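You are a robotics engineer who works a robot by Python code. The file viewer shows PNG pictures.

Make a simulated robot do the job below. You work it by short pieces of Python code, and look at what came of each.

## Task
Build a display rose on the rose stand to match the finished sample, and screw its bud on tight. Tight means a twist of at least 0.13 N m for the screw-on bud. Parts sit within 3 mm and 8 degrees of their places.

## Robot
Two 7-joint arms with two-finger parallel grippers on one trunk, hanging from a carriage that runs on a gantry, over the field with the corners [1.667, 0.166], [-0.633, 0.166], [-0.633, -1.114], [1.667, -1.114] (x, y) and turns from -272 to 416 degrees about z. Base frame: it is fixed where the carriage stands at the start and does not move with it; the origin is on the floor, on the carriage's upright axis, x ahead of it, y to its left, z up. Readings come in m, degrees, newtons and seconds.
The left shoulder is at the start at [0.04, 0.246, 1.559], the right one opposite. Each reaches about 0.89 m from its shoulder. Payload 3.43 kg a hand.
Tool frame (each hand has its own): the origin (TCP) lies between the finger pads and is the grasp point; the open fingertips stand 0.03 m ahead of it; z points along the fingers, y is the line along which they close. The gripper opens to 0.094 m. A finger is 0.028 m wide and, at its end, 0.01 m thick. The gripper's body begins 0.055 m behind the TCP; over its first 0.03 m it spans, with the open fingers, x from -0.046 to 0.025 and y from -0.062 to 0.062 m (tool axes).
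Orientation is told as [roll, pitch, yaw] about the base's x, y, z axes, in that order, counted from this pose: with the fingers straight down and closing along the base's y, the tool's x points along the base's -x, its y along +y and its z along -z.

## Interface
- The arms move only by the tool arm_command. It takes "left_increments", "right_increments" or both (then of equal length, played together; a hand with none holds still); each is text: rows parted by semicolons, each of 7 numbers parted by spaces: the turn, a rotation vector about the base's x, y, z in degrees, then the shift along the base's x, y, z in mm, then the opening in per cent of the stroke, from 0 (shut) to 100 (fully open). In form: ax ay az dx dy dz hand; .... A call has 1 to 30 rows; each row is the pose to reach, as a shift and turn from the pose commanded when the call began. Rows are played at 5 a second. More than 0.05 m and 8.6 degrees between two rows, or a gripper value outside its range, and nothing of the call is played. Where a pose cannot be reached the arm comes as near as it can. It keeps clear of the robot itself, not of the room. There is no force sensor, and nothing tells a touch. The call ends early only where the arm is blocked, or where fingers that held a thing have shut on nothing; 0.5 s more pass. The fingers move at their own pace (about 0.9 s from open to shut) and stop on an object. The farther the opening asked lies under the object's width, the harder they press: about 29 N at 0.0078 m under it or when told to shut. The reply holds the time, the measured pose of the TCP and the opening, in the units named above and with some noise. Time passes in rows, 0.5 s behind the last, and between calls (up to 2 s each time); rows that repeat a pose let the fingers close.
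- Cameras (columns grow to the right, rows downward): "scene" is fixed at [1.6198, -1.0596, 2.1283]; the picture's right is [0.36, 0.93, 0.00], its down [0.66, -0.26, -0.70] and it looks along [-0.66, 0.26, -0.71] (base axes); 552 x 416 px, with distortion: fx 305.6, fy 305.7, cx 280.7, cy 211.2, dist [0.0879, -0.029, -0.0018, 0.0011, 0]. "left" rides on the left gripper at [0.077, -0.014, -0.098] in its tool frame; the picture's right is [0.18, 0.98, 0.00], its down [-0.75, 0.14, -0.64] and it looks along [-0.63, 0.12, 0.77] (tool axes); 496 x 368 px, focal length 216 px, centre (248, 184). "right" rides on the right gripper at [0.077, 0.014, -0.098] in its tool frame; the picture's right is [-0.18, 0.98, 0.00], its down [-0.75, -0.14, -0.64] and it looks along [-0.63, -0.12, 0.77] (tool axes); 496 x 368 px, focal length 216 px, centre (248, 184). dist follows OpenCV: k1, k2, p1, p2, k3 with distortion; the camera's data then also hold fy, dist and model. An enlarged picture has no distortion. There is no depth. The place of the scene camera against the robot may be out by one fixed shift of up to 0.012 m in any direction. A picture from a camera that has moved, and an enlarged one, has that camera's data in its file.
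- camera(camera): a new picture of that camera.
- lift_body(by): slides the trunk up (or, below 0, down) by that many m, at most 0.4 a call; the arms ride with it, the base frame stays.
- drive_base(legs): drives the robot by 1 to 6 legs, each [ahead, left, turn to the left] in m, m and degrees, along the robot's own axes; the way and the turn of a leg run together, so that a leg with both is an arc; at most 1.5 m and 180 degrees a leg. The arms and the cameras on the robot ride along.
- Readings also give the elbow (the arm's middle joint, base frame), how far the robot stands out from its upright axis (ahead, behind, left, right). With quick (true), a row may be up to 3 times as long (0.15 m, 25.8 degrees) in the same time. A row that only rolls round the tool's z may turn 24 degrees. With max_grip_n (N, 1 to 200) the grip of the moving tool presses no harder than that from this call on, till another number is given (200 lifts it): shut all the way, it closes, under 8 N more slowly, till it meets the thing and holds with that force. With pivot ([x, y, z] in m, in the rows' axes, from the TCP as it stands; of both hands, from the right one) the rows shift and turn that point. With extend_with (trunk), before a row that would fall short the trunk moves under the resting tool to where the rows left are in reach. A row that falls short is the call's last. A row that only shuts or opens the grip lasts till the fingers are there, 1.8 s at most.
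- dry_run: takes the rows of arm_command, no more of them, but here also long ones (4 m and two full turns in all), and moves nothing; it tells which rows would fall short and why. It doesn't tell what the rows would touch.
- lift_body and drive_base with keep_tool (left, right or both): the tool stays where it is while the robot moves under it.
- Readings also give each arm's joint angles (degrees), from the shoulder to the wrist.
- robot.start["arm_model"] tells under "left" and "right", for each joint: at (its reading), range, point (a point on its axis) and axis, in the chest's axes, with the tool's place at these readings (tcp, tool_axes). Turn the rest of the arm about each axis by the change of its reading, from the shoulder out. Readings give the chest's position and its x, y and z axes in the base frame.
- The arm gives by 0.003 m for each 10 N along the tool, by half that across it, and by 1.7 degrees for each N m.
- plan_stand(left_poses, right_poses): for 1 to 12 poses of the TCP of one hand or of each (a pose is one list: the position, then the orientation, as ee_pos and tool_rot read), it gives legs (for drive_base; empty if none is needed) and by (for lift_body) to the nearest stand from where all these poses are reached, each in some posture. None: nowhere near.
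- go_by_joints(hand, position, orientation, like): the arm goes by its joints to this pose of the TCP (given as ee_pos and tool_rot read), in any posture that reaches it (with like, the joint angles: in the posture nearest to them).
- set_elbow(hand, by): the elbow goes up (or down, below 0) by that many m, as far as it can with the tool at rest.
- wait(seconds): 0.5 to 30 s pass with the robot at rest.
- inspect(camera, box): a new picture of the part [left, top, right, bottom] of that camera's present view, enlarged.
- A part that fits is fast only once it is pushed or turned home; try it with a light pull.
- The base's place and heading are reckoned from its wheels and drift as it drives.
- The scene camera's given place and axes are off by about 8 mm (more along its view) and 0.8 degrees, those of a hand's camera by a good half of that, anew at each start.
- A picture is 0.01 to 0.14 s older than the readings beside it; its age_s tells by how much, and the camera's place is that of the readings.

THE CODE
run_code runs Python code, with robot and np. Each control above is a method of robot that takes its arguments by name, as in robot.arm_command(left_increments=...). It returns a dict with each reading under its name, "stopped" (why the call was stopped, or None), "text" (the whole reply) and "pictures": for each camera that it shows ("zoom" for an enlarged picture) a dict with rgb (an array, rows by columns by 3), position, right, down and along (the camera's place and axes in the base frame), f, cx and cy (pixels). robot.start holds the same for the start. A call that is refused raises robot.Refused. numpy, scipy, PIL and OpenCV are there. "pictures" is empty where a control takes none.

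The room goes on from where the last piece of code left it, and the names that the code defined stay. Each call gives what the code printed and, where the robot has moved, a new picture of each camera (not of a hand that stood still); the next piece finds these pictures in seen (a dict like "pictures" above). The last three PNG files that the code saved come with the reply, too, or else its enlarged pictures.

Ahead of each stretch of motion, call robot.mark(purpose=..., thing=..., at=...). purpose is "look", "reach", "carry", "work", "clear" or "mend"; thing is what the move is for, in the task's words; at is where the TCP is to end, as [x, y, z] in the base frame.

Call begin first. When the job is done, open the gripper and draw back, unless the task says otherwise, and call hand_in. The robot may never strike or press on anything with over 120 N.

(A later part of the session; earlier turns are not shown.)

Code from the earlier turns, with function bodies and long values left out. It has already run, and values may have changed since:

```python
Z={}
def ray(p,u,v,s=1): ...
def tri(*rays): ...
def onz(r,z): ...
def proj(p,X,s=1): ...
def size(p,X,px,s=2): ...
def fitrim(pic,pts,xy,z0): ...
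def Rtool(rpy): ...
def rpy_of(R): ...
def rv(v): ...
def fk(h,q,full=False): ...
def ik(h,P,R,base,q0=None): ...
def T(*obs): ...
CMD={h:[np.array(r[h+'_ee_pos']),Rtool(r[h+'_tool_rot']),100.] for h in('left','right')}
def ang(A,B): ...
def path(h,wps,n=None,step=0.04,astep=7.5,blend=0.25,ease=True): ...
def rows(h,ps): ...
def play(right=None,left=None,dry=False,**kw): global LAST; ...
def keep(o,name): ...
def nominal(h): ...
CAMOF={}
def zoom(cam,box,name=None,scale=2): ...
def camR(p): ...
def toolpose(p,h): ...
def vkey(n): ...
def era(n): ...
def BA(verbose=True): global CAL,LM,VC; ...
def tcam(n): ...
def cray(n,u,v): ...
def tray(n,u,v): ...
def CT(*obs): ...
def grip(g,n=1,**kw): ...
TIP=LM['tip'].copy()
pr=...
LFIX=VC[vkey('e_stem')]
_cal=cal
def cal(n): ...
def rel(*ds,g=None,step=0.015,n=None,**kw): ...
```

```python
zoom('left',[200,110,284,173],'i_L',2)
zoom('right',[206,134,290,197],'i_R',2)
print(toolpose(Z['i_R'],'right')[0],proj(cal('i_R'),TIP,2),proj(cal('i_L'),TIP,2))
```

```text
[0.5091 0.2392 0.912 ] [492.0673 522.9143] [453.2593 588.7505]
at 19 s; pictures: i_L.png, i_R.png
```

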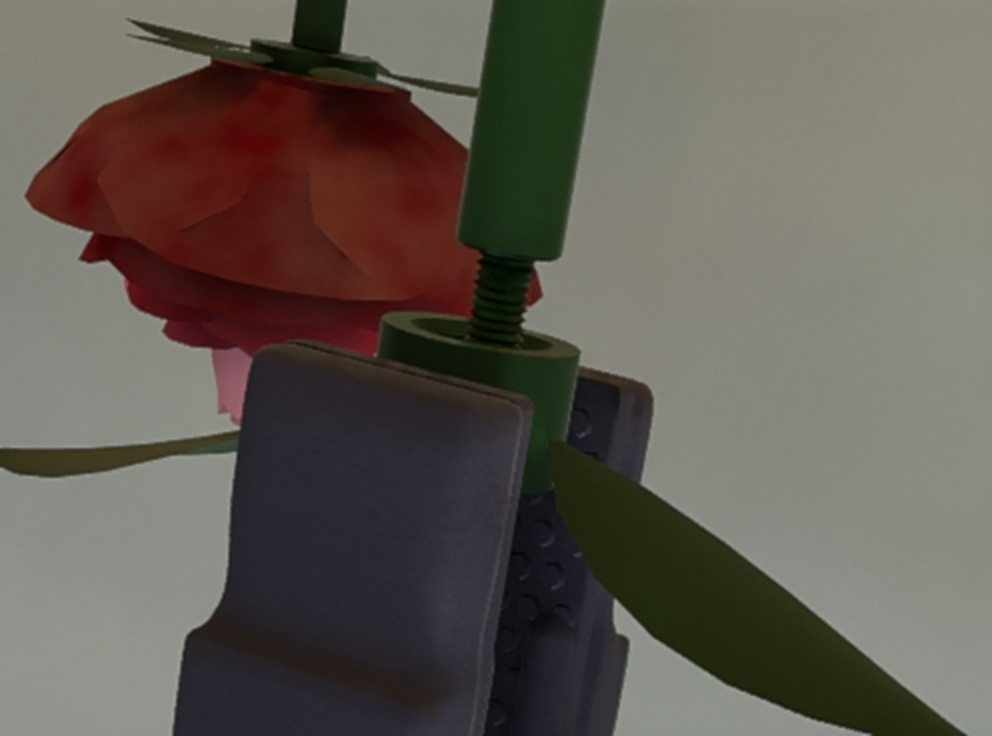

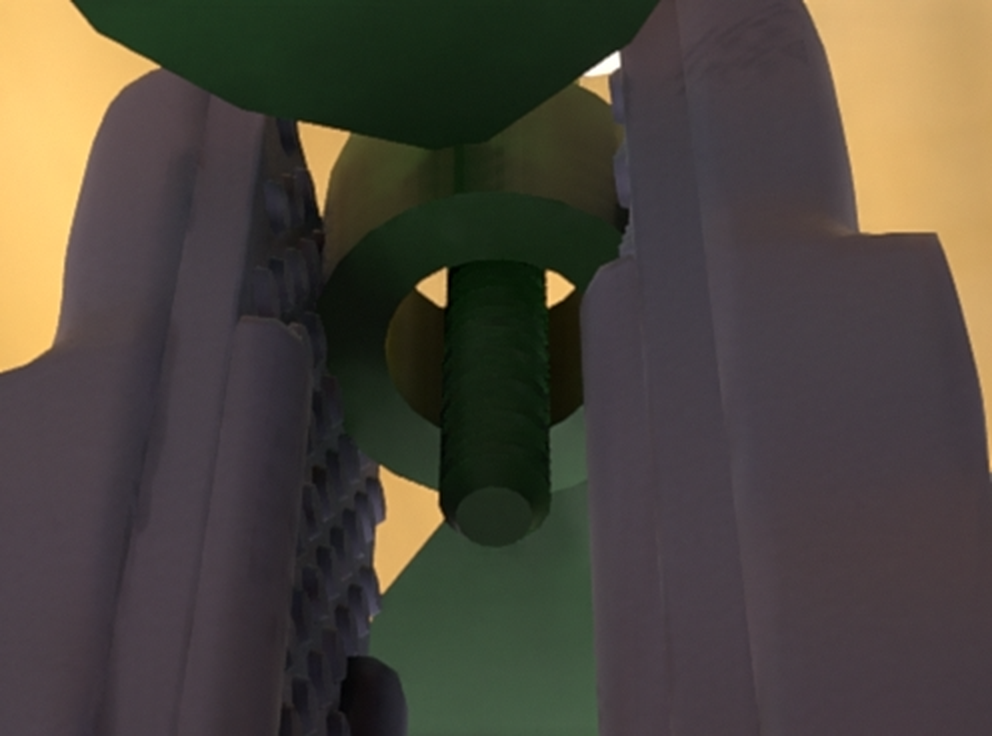

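```python
o=rel([-2.0,0,-6.5],n=2)
zoom('left',[200,110,284,173],'j_L',2)
zoom('right',[206,134,290,197],'j_R',2)
print(toolpose(Z['j_R'],'right')[0])
```

```text
right pos [0.5061, 0.2407, 0.9046] rot [-0.2, 0.2, 176.1] w 0.0175 err mm [ 0.2  0.6 -0.9] deg 0.3 q [6.0, -6.5, -43.7, 83.8, -15.9, -92.8, -26.6]
t 19.3 stopped None chest [0.581, -0.1024, 1.4396]
[0.5059 0.2394 0.904 ]
at 19 s; pictures: scene, right, j_L.png, j_R.png
```

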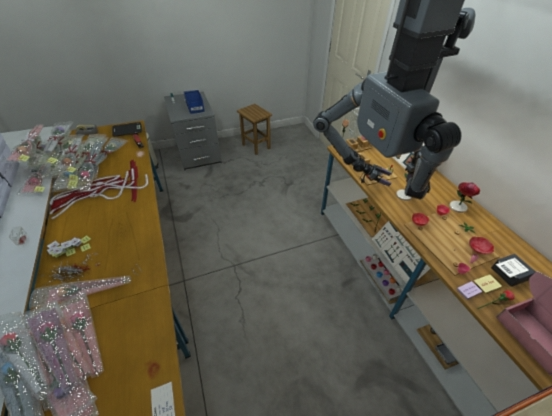

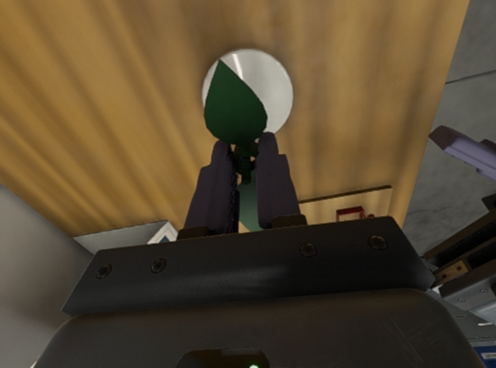

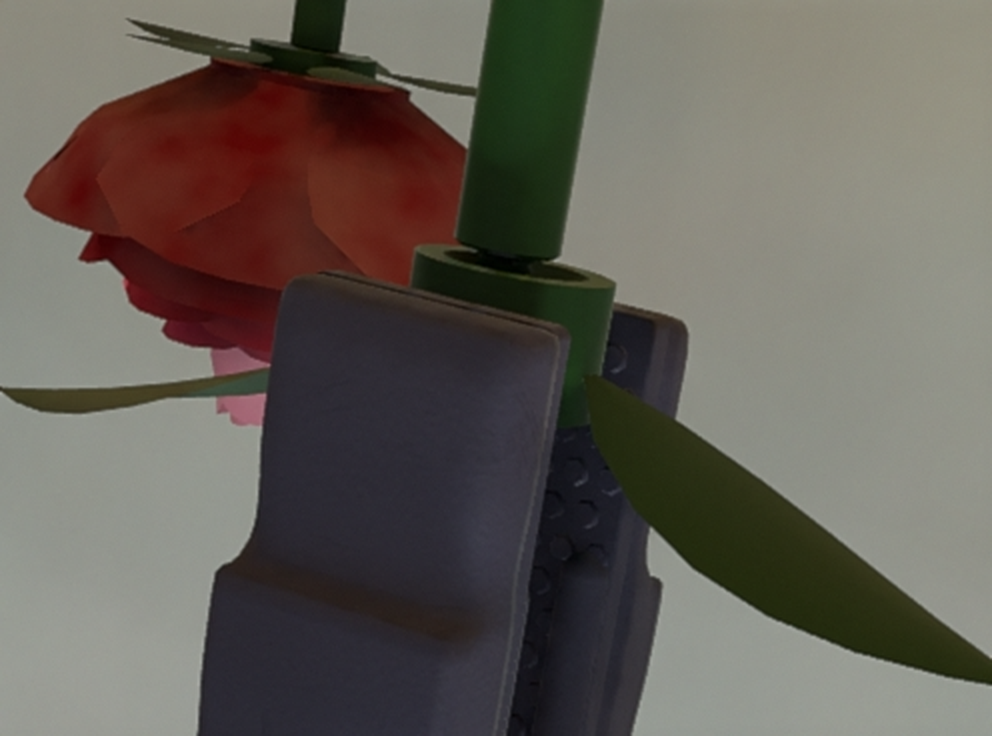

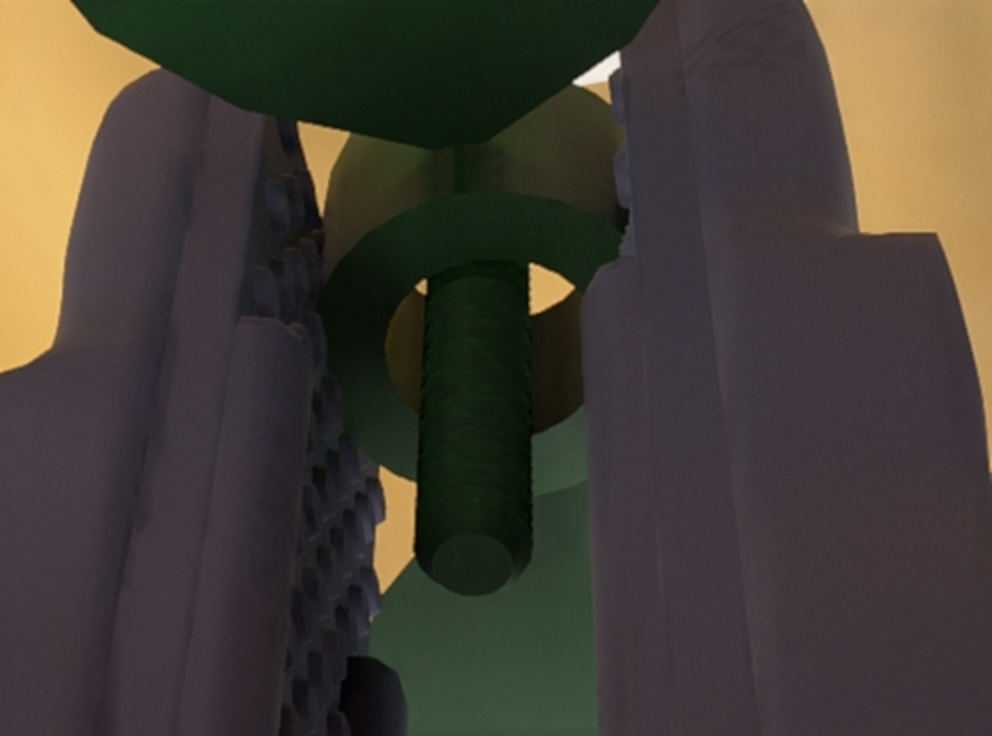

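```python
o=rel([0.7,0.4,-4],[0.7,0.4,-49.5],step=0.012)
zoom('left',[200,56,308,137],'k_L',2)
zoom('right',[176,130,320,238],'k_R',2)
print(toolpose(Z['k_R'],'right')[0],proj(cal('k_L'),LM['flange'],2))
```

```text
right pos [0.5071, 0.2379, 0.8554] rot [-0.1, 0.2, 176.1] w 0.0175 err mm [ 0.5 -2.6 -0.6] deg 0.25 q [7.9, -5.8, -45.8, 75.0, -14.9, -84.6, -25.7]
t 20.8 stopped None chest [0.5811, -0.1024, 1.4396]
[0.5073 0.2391 0.8555] [465.3736 269.2271]
at 21 s; pictures: scene, right, k_L.png, k_R.png
```

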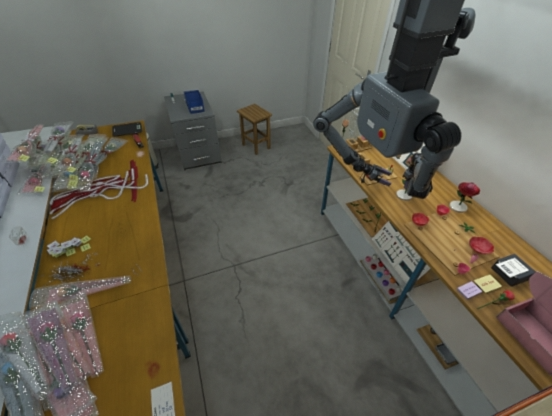

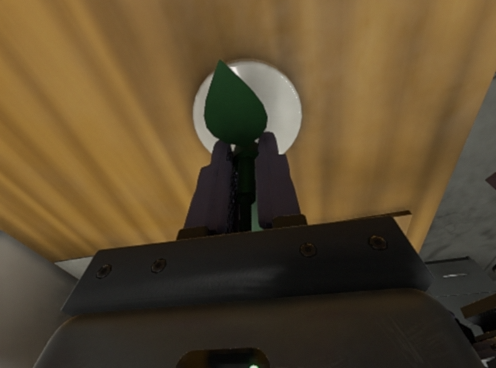

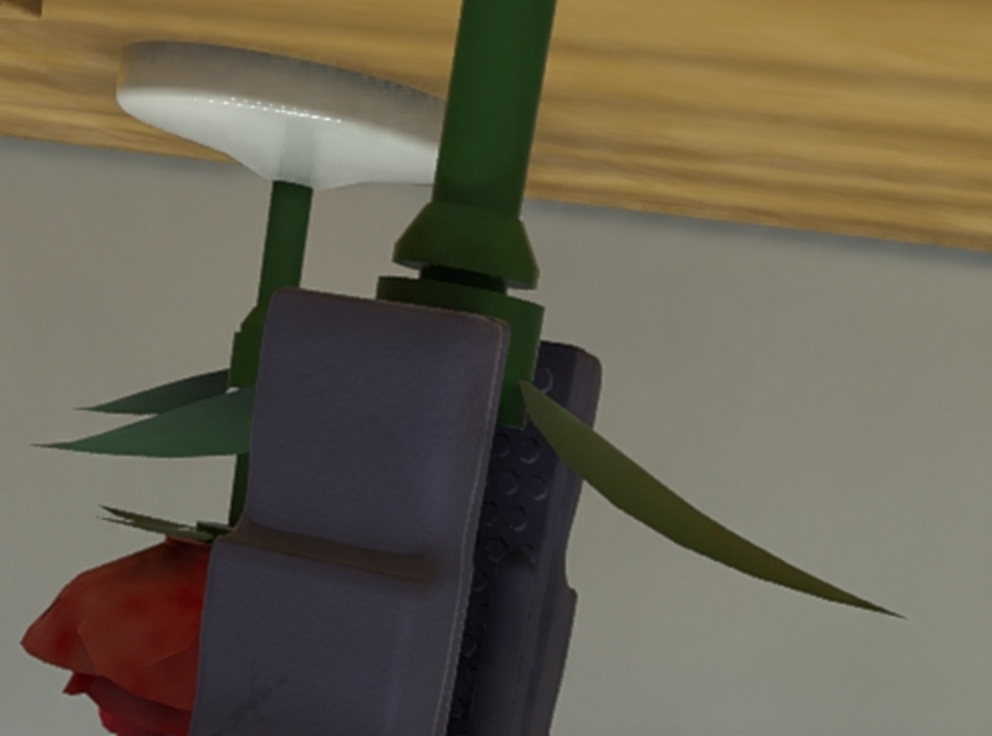

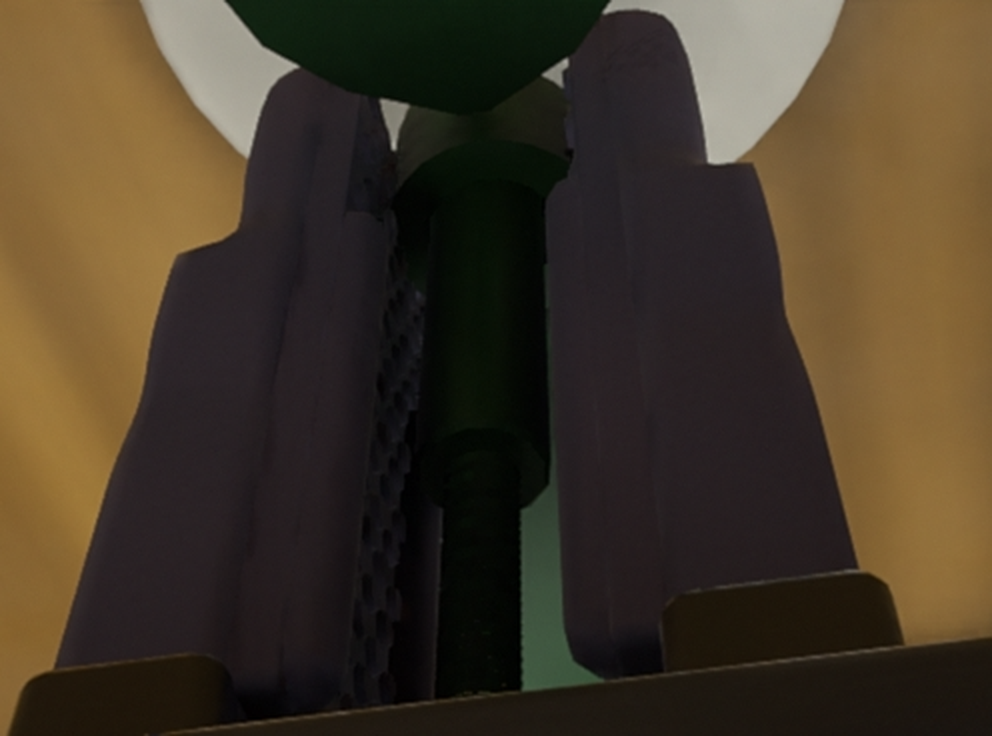

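```python
P,R,_=CMD['right'];P=P+[0,0,-0.0022]
o=play([[P,R,0]])
robot.mark(purpose='clear',thing='leaf pair',at=[P[0]+0.02,P[1],0.95])
o=play([[P,R,36]])
pr=path('right',[(P+[0,0,0.07],R,36),(P+[0.05,0,0.10],R,36),([0.85,0.35,0.89],Rtool([0,0,124]),36),([0.8909,0.3622,0.845],Rtool([0,0,120]),36)])
play(pr,dry=True)
robot.mark(purpose='reach',thing='calyx',at=[0.8909,0.3622,0.80])
o=play(pr)
```

```text
right pos [0.5064, 0.2394, 0.8528] rot [-0.1, 0.2, 176.1] w 0.0175 err mm [-0.2 -1.1 -1. ] deg 0.25 q [8.0, -5.8, -45.9, 74.6, -14.8, -84.2, -25.7]
t 21.3 stopped None chest [0.5811, -0.1024, 1.4397]
right pos [0.5064, 0.2394, 0.8528] rot [-0.1, 0.2, 176.1] w 0.0333 err mm [-0.2 -1.1 -1. ] deg 0.25 q [8.0, -5.8, -45.9, 74.6, -14.8, -84.2, -25.7]
t 22.0 stopped None chest [0.5811, -0.1024, 1.4396]
every row is in reach
right pos [0.8912, 0.3603, 0.8462] rot [0.2, 0.2, 120.3] w 0.0333 err mm [ 0.3 -1.9  1.2] deg 0.41 q [7.3, 1.9, 8.7, 76.0, -7.8, -83.7, -32.0]
t 25.3 stopped None chest [0.581, -0.1024, 1.4397]
at 25 s; pictures: scene, right
```

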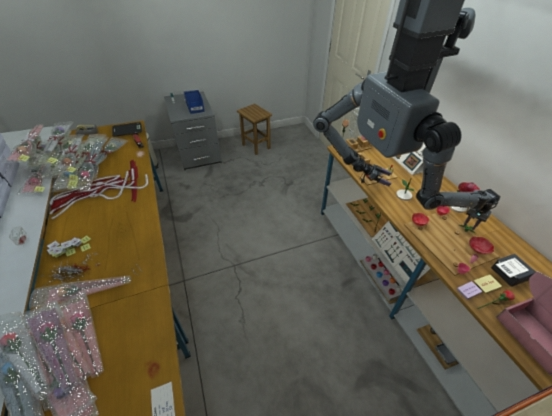

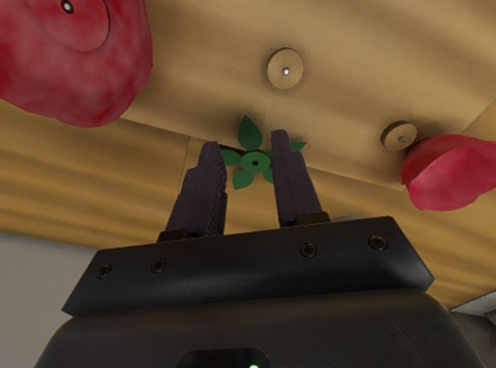

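```python
zoom('left',[180,60,324,168],'m_L',2)
zoom('right',[160,95,336,227],'m_R',2)
print(toolpose(Z['m_R'],'right')[0])
for k in ['hK','k0','k1','k2','k3','k4']: print(k,proj(cal('m_R'),LM[k],2))
print(proj(cal('m_L'),TIP,2))
```

```text
[0.8922 0.3615 0.8453]
hK [538.2248 377.7316]
k0 [827.7974 262.9751]
k1 [723.7977 504.5498]
k2 [425.6769 527.2724]
k3 [246.245  327.2961]
k4 [482.8325 105.4694]
[403.0346 684.0878]
at 25 s; pictures: m_L.png, m_R.png
```

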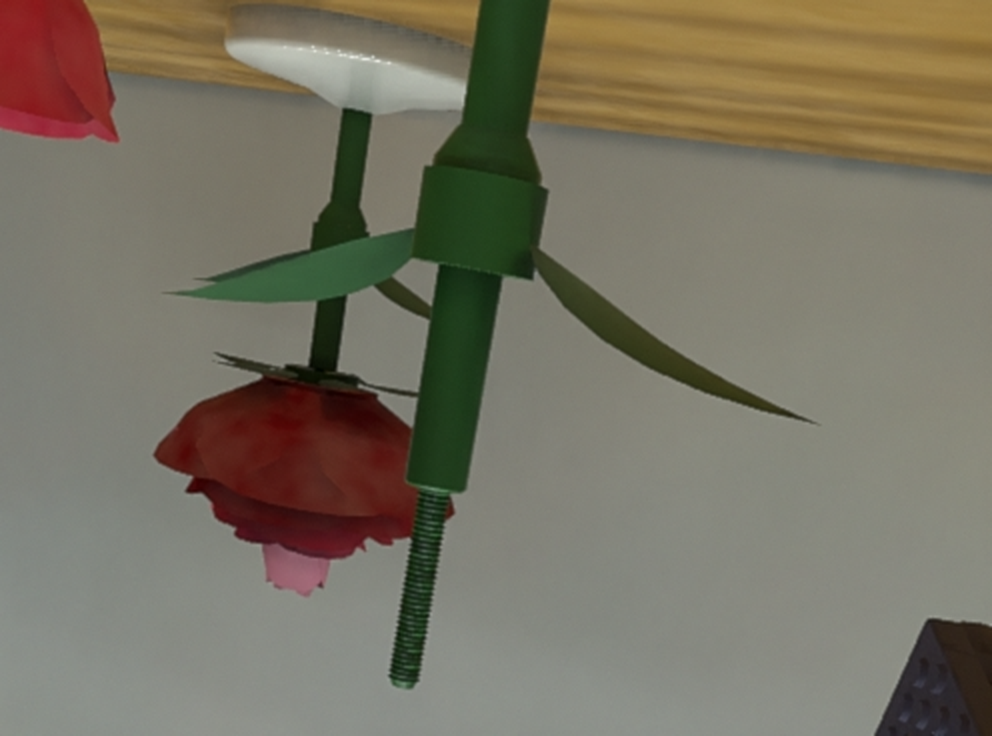

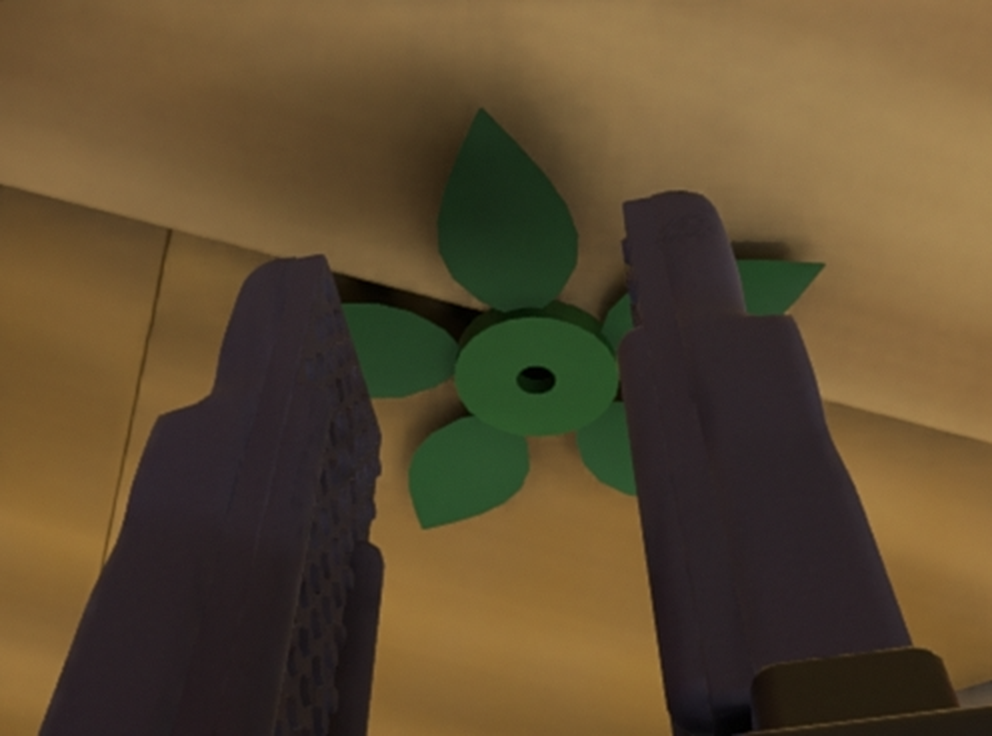

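```python
K=np.array([LM['k%d'%i] for i in range(5)]);kc=K.mean(0);kn=np.linalg.svd(K-kc)[2][2];kn*=np.sign(kn[2]);print(kc,kn,(LM['hK']-kc)@kn)
def onplane(r,c,n): o,d=r; return o+d*((c-o)@n)/(d@n)
ex=LM['k4']-kc;ex/=np.linalg.norm(ex);ey=np.cross(kn,ex)
for uv in [(438,228),(578,240),(442,185),(568,208),(452,277),(567,287),(400,308),(430,322),(360,303),(755,261),(622,297)]:
    X=onplane(cray('m_R',*uv),kc+kn*0.0005,kn);print(uv,round((X-kc)@ex*1000,1),round((X-kc)@ey*1000,1),X)
print('edge',onz(cray('m_R',0,184),.768),onz(cray('m_R',990,440),.768))
zoom('right',[0,0,176,132],'m_c1',2)
zoom('right',[256,42,416,162],'m_pins',2)
```

```text
[0.8728 0.3929 0.7695] [-0.0089  0.1748  0.9846] 0.0030265358062684
(438, 228) 31.4 10.9 [0.8979 0.3716 0.774 ]
(578, 240) 25.9 -10.3 [0.8769 0.3659 0.7748]
(442, 185) 39.0 8.5 [0.8996 0.364  0.7754]
(568, 208) 32.0 -9.6 [0.8805 0.361  0.7757]
(452, 277) 21.6 10.8 [0.8929 0.3799 0.7725]
(567, 287) 16.9 -7.2 [0.875  0.375  0.7732]
(400, 308) 16.5 20.7 [0.899  0.3891 0.7709]
(430, 322) 12.8 16.4 [0.8934 0.3902 0.7707]
(360, 303) 18.5 27.0 [0.9055 0.3906 0.7707]
(755, 261) 17.9 -37.0 [0.8496 0.3595 0.7757]
(622, 297) 13.6 -15.8 [0.8659 0.3736 0.7734]
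edge [0.9641 0.3905 0.768 ] [0.789  0.3813 0.768 ]
at 25 s; pictures: m_c1.png, m_pins.png
```

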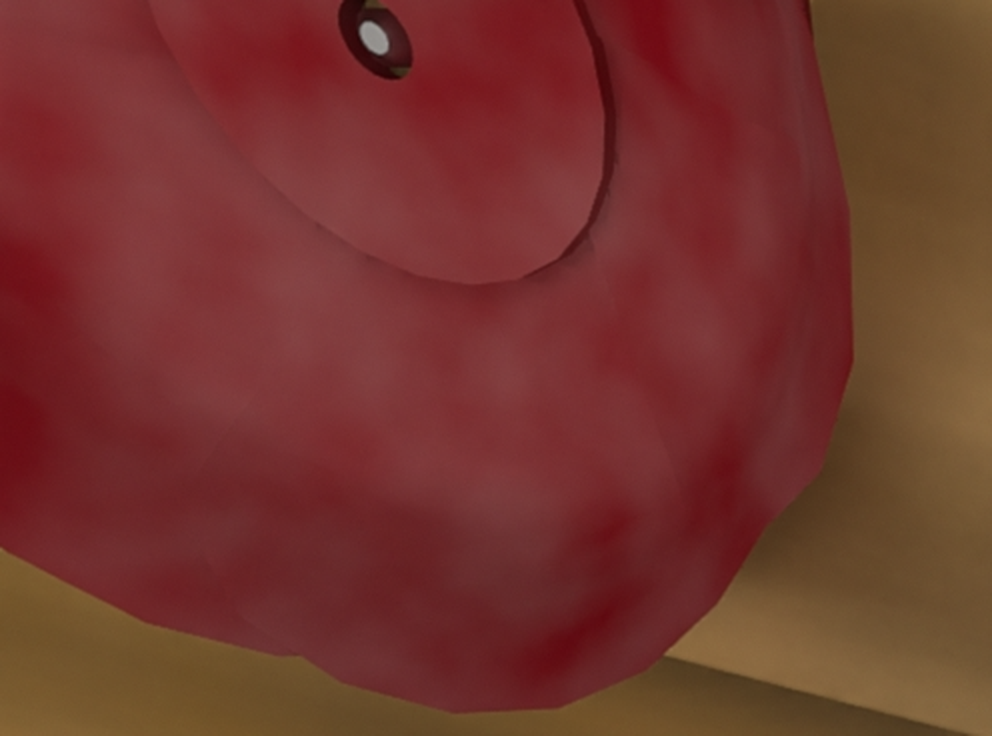

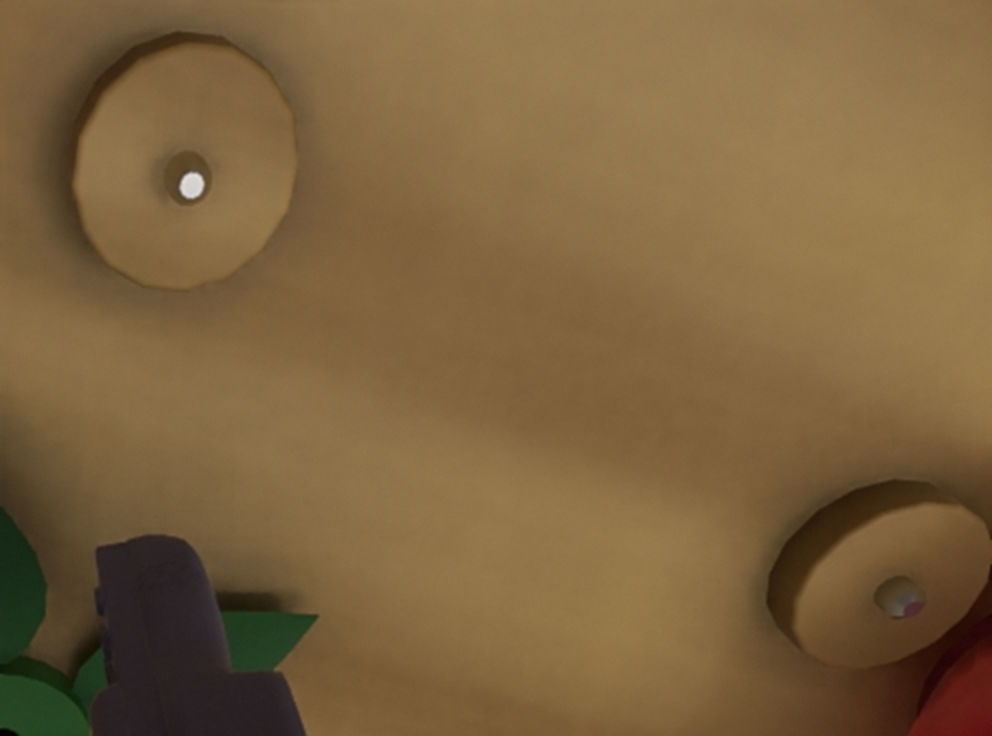

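```python
o=play(path('right',[([0.8903,0.3628,0.7992],Rtool([0,0,120.2]),33)],step=0.018))
zoom('right',[180,100,324,208],'n_R',2)
print(toolpose(Z['n_R'],'right')[0])
for k in ['hK','k4']: print(k,proj(cal('n_R'),LM[k],2))
```

```text
right pos [0.8917, 0.3616, 0.7997] rot [0.2, 0.2, 120.4] w 0.0305 err mm [ 1.4 -1.2  0.5] deg 0.35 q [9.6, 2.9, 7.2, 65.5, -7.0, -75.5, -31.7]
t 26.5 stopped None chest [0.5811, -0.1024, 1.4397]
[0.891  0.3599 0.7986]
hK [515.5979 662.4558]
k4 [430.0193 304.454 ]
at 26 s; pictures: scene, right, n_R.png
```

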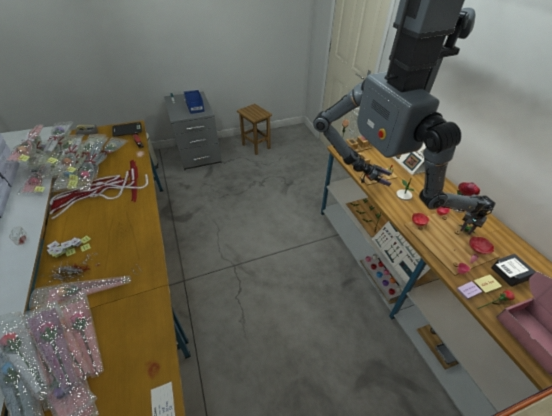

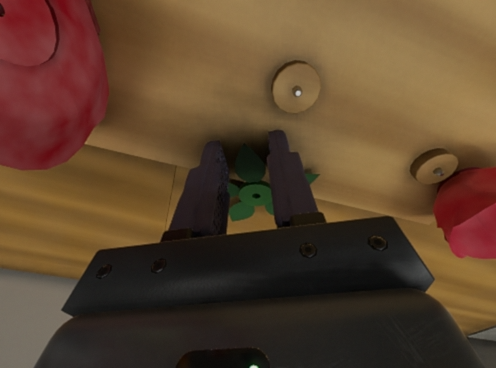

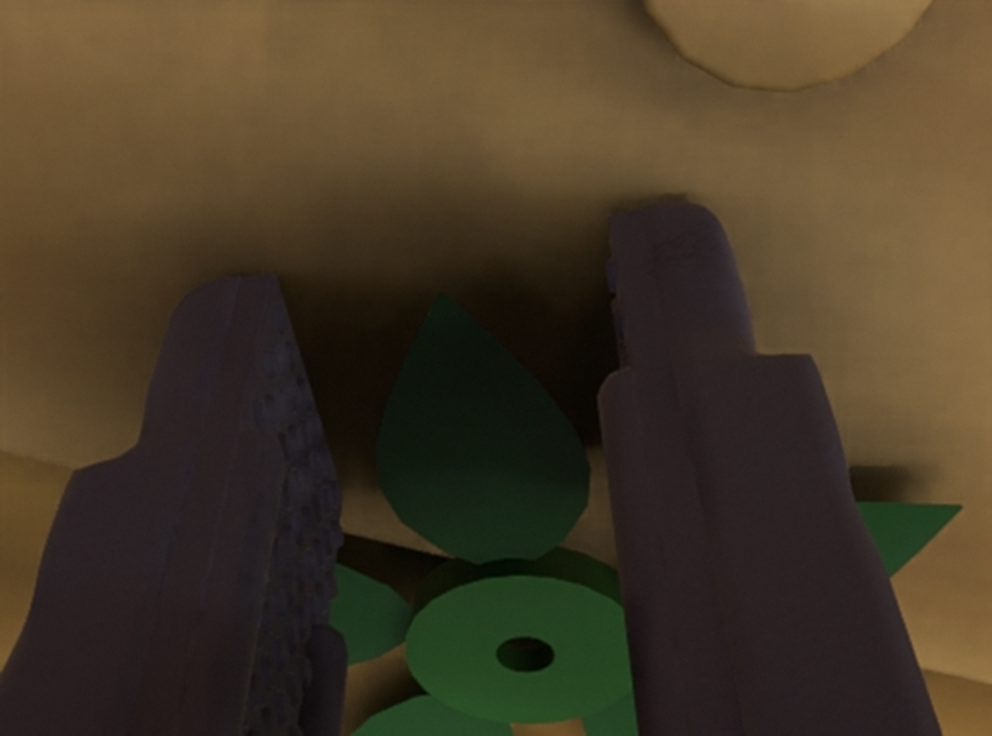

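```python
o=grip(0,max_grip_n=12)
zoom('right',[170,125,346,257],'o_R',2)
if o['right_width']>0.012:
    robot.mark(purpose='carry',thing='calyx',at=[TIP[0]+0.04,TIP[1],0.897])
    o=rel([0,-3,35],step=0.02)
    zoom('right',[170,125,346,257],'p_R',2)
    zoom('left',[118,45,202,108],'p_L',2)
```

```text
right pos [0.8917, 0.3616, 0.7996] rot [0.2, 0.2, 120.4] w 0.0212 err mm [ 1.4 -1.2  0.4] deg 0.35 q [9.6, 2.9, 7.2, 65.5, -7.0, -75.5, -31.7]
t 27.4 stopped None chest [0.5811, -0.1024, 1.4396]
right pos [0.8911, 0.3589, 0.8372] rot [0.1, 0.2, 120.3] w 0.0209 err mm [ 0.8 -0.9  3. ] deg 0.24 q [7.3, 2.1, 8.4, 74.4, -8.0, -82.0, -31.5]
t 28.4 stopped None chest [0.581, -0.1023, 1.4396]
at 28 s; pictures: scene, right, o_R.png, p_R.png, p_L.png
```

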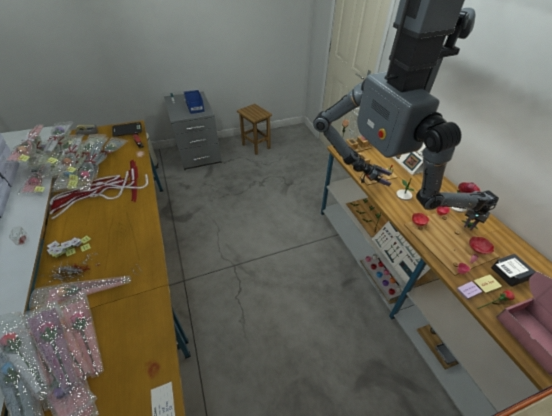

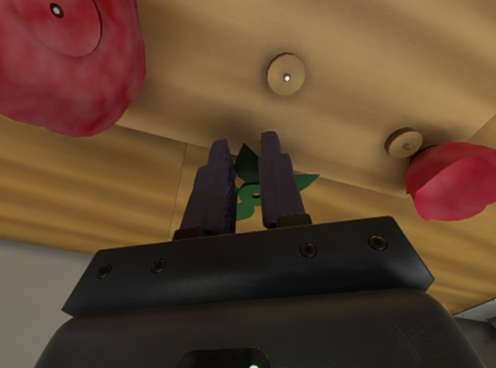

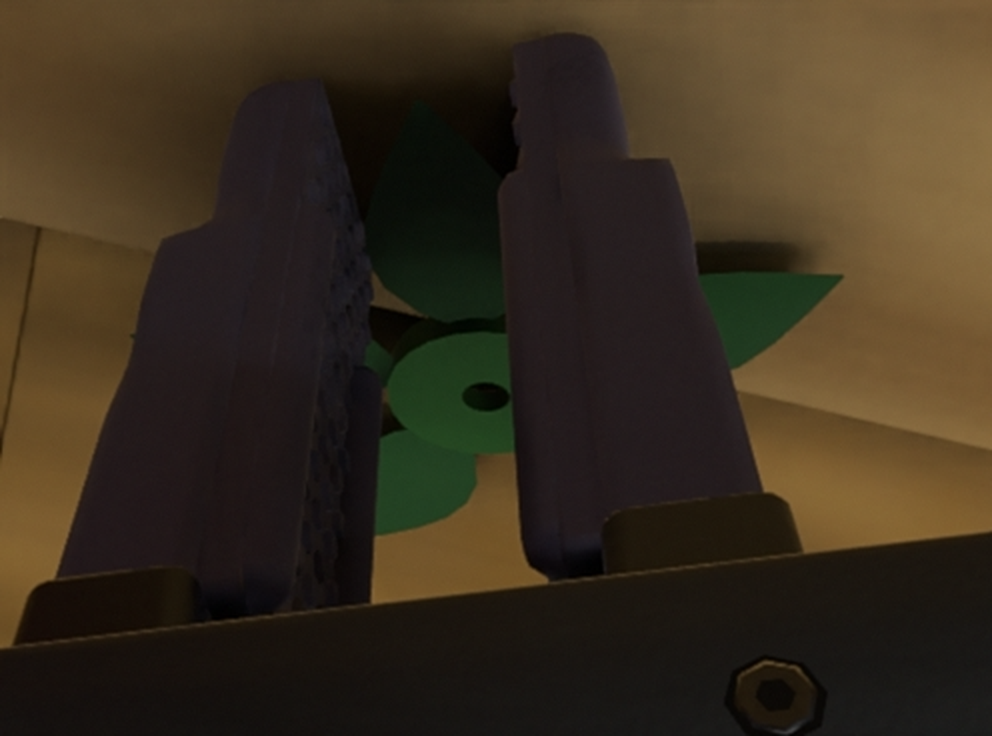

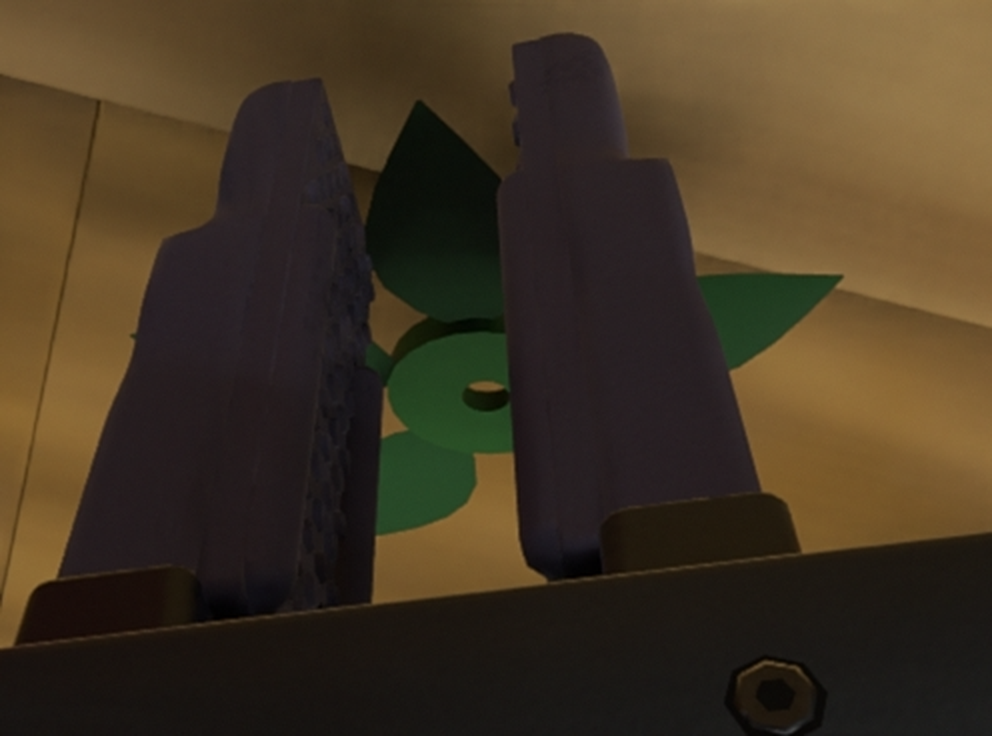

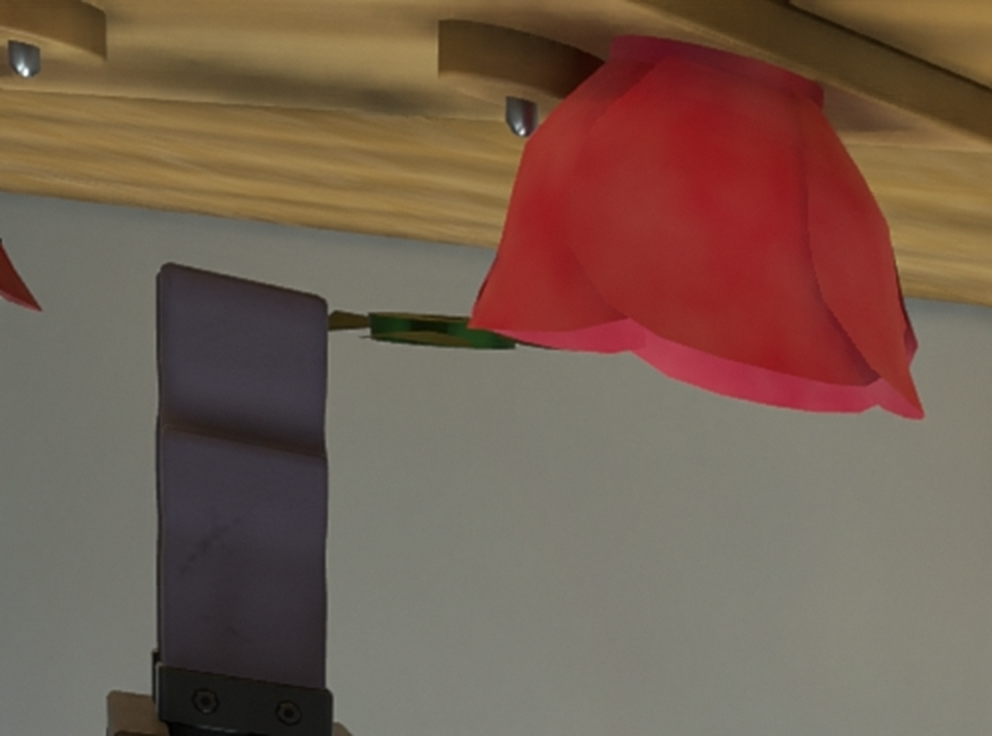

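```python
def frame(n,e):
    n=np.array(n,float);n/=np.linalg.norm(n);e=np.array(e,float);e=e-n*(e@n);e/=np.linalg.norm(e);return np.c_[e,np.cross(n,e),n]
def hd(a): return np.array([np.cos(np.radians(a)),np.sin(np.radians(a)),0])
def near(r,X): o,d=r;return o+d*((X-o)@d)
Rg=Rtool([0.2,0.2,120.4]);Pg=np.array([0.8915,0.3612,0.7993])
HT=near(tray('p_R',486,397),Rg.T@(LM['hK']-Pg));NT=Rg.T@kn
ET=near(tray('p_R',420,100),Rg.T@(LM['k4']-Pg))-HT
print(HT,Rg.T@(LM['hK']-Pg),NT,ET)
Rp=frame([0,0,1],hd(-3.5))@frame(NT,ET).T;print(rpy_of(Rp))
def tcp_for(X,R): return np.array(X)-R@HT
Pp=tcp_for(TIP+[0,0,0.0115],Rp);print(Pp)
pr=path('right',[([0.86,0.335,0.885],Rtool([0,0,126]),0),(Pp+[0.02,0.005,0.03],Rp,0),(Pp+[0,0,0.018],Rp,0)])
pr+=[[Pp+[0,0,0.007],Rp,0],[Pp,Rp,0]]
play(pr,dry=True)
robot.mark(purpose='carry',thing='calyx',at=list(Pp+[0,0,-0.043]))
o=play(pr)
```

```text
[-0.0376 -0.0003  0.0264] [-0.0373 -0.0004  0.0267] [-0.1518 -0.0774 -0.9854] [ 0.0506  0.0008 -0.0043]
[ -4.4888  -8.7294 177.7314]
[0.5472 0.2358 0.938 ]
every row is in reach
right pos [0.547, 0.2352, 0.9373] rot [-4.6, -8.9, 178.1] w 0.0209 err mm [-0.2 -0.6 -0.7] deg 0.41 q [-4.1, -2.5, -34.0, 100.5, -22.7, -89.6, -31.9]
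t 31.5 stopped None chest [0.5811, -0.1024, 1.4397]
at 32 s; pictures: scene, right
```

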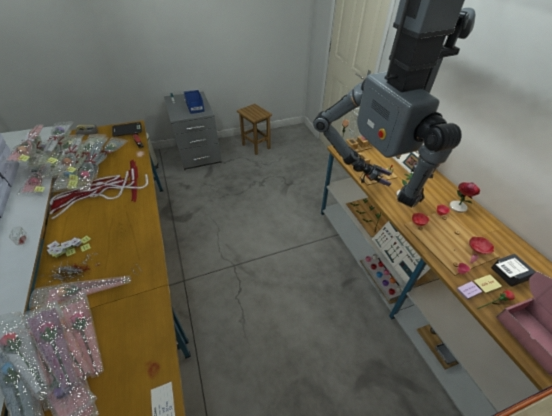

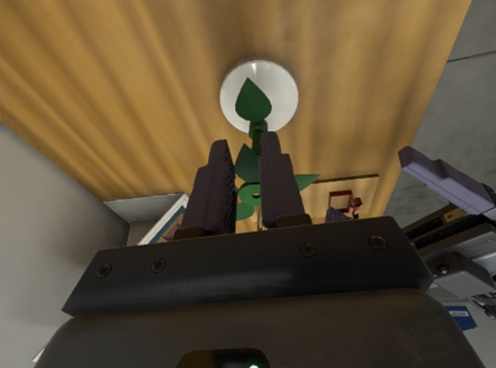

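```python
def look(tag,lb=[198,135,282,198],rb=[160,60,384,228]):
    zoom('left',lb,tag+'_L',2);zoom('right',rb,tag+'_R',2)
    P,R=toolpose(Z[tag+'_R'],'right');print('tool',P,rpy_of(R),'hole by readings - tip (mm)',(P+R@HT-TIP)*1000,'n',R@NT)
look('q')
zoom('left',[160,105,320,225],'q_L2',2)
```

```text
tool [0.5478 0.2357 0.9365] [ -4.5117  -8.6611 178.1957] hole by readings - tip (mm) [ 0.5222 -0.4692  9.9444] n [-0.0012 -0.0004  1.    ]
at 32 s; pictures: q_L.png, q_R.png, q_L2.png
```

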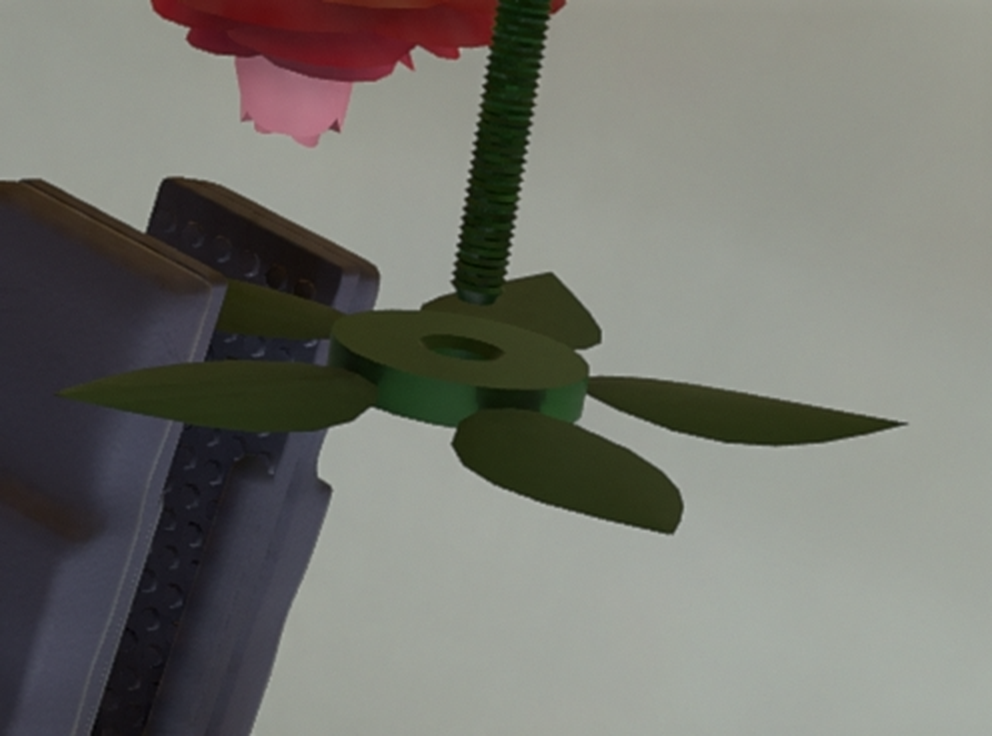

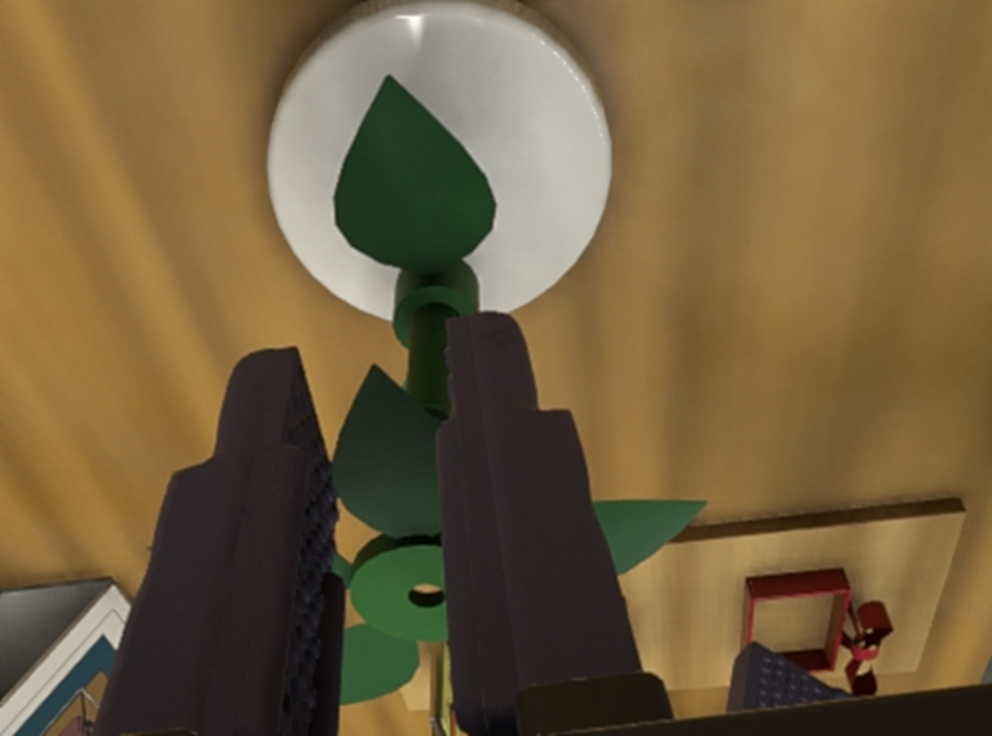

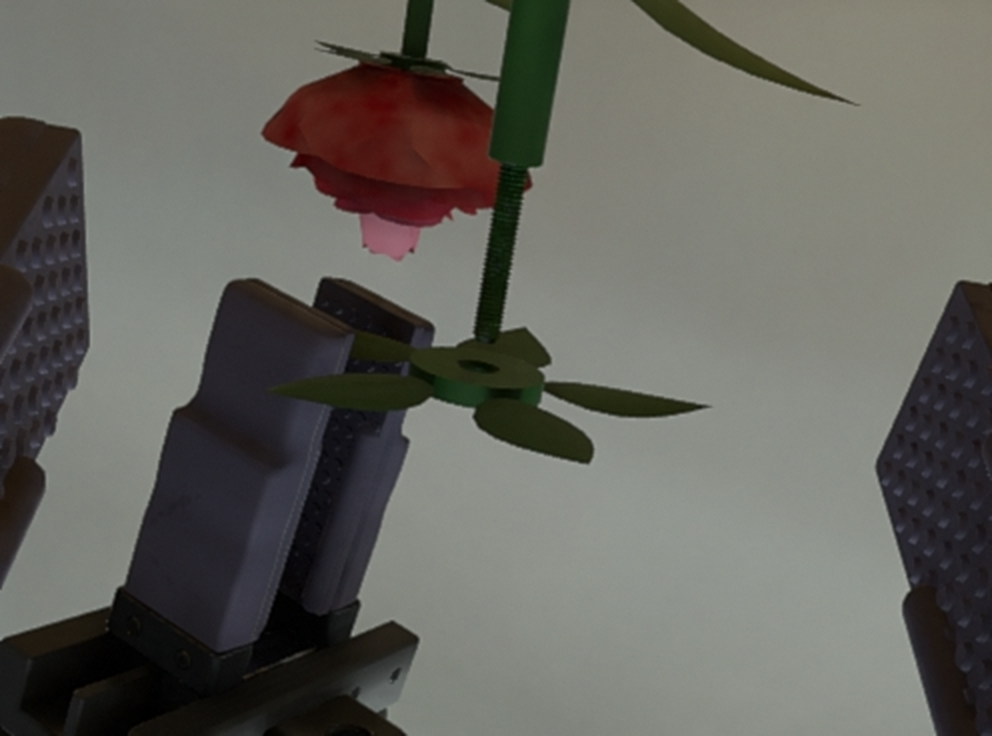

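```python
o=rel([-0.5,0.4,-3],[-0.5,0.4,-11],n=3)
look('r1')
```

```text
right pos [0.5463, 0.2368, 0.9276] rot [-4.6, -8.7, 178.1] w 0.0209 err mm [-0.4  0.6  0.6] deg 0.37 q [-3.6, -1.9, -34.6, 98.9, -22.4, -88.0, -31.5]
t 32.3 stopped None chest [0.581, -0.1023, 1.4396]
tool [0.5464 0.2363 0.9276] [ -4.515   -8.6839 178.1331] hole by readings - tip (mm) [-0.8877  0.1821  1.0981] n [-0.0008 -0.0004  1.    ]
at 32 s; pictures: scene, right, r1_L.png, r1_R.png
```

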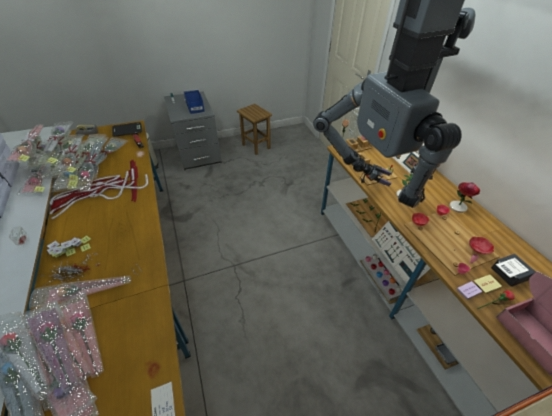

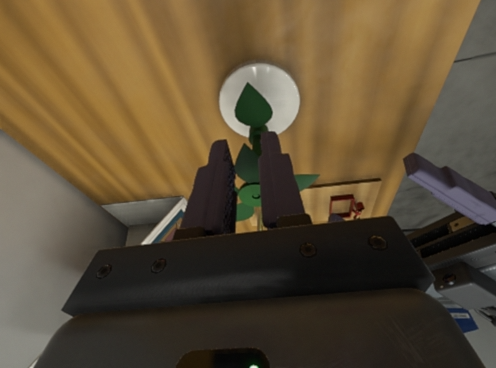

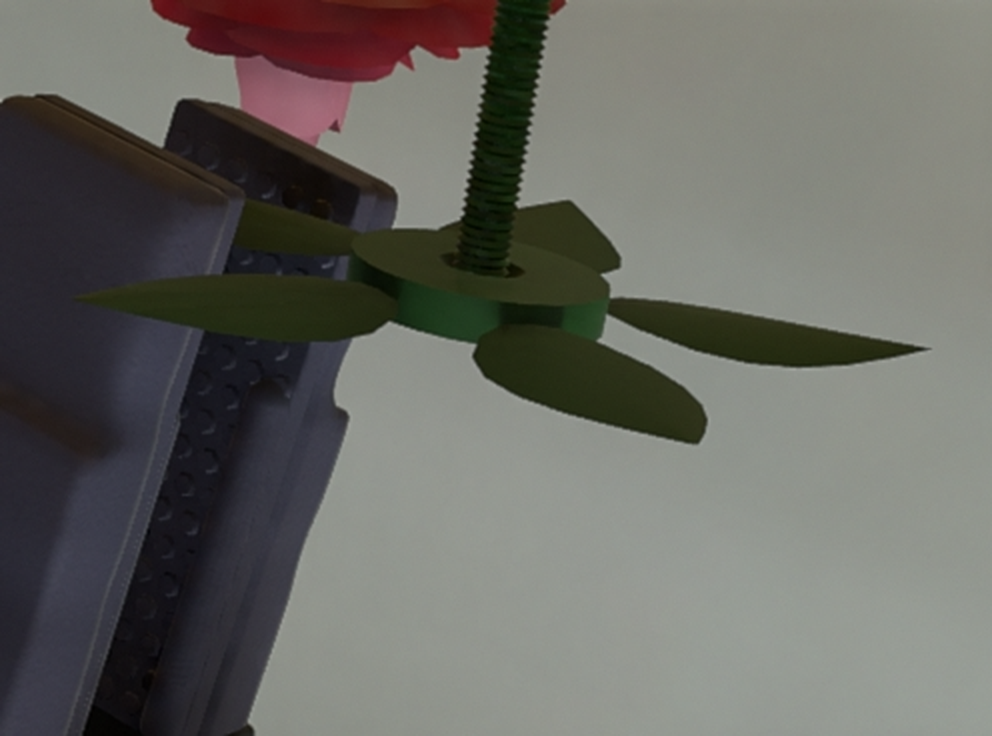

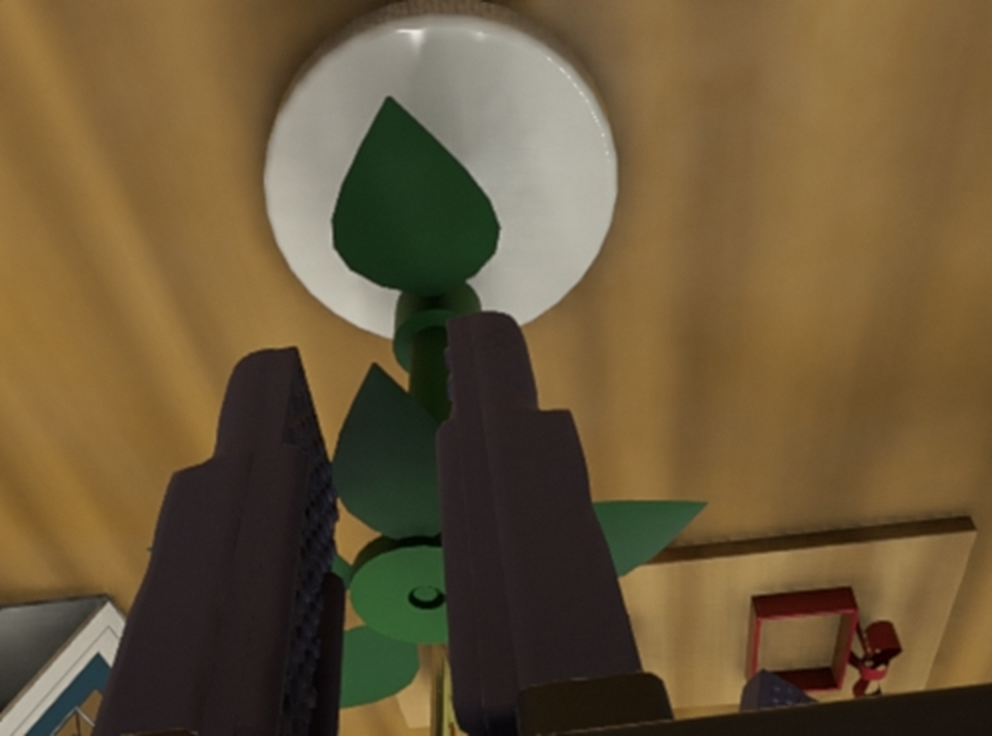

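```python
o=rel([-0.3,0.2,-32],step=0.01)
look('r2',lb=[196,95,292,167])
```

```text
right pos [0.548, 0.2367, 0.8947] rot [-4.6, -8.7, 178.0] w 0.0209 err mm [ 1.6  0.3 -0.3] deg 0.28 q [-2.0, 0.0, -36.9, 93.7, -21.0, -82.6, -30.1]
t 34.1 stopped None chest [0.5813, -0.1022, 1.4397]
tool [0.5468 0.2366 0.8941] [ -4.5643  -8.6278 177.9686] hole by readings - tip (mm) [ -0.3964   0.6595 -32.51  ] n [-0.0018 -0.0012  1.    ]
at 34 s; pictures: scene, right, r2_L.png, r2_R.png
```

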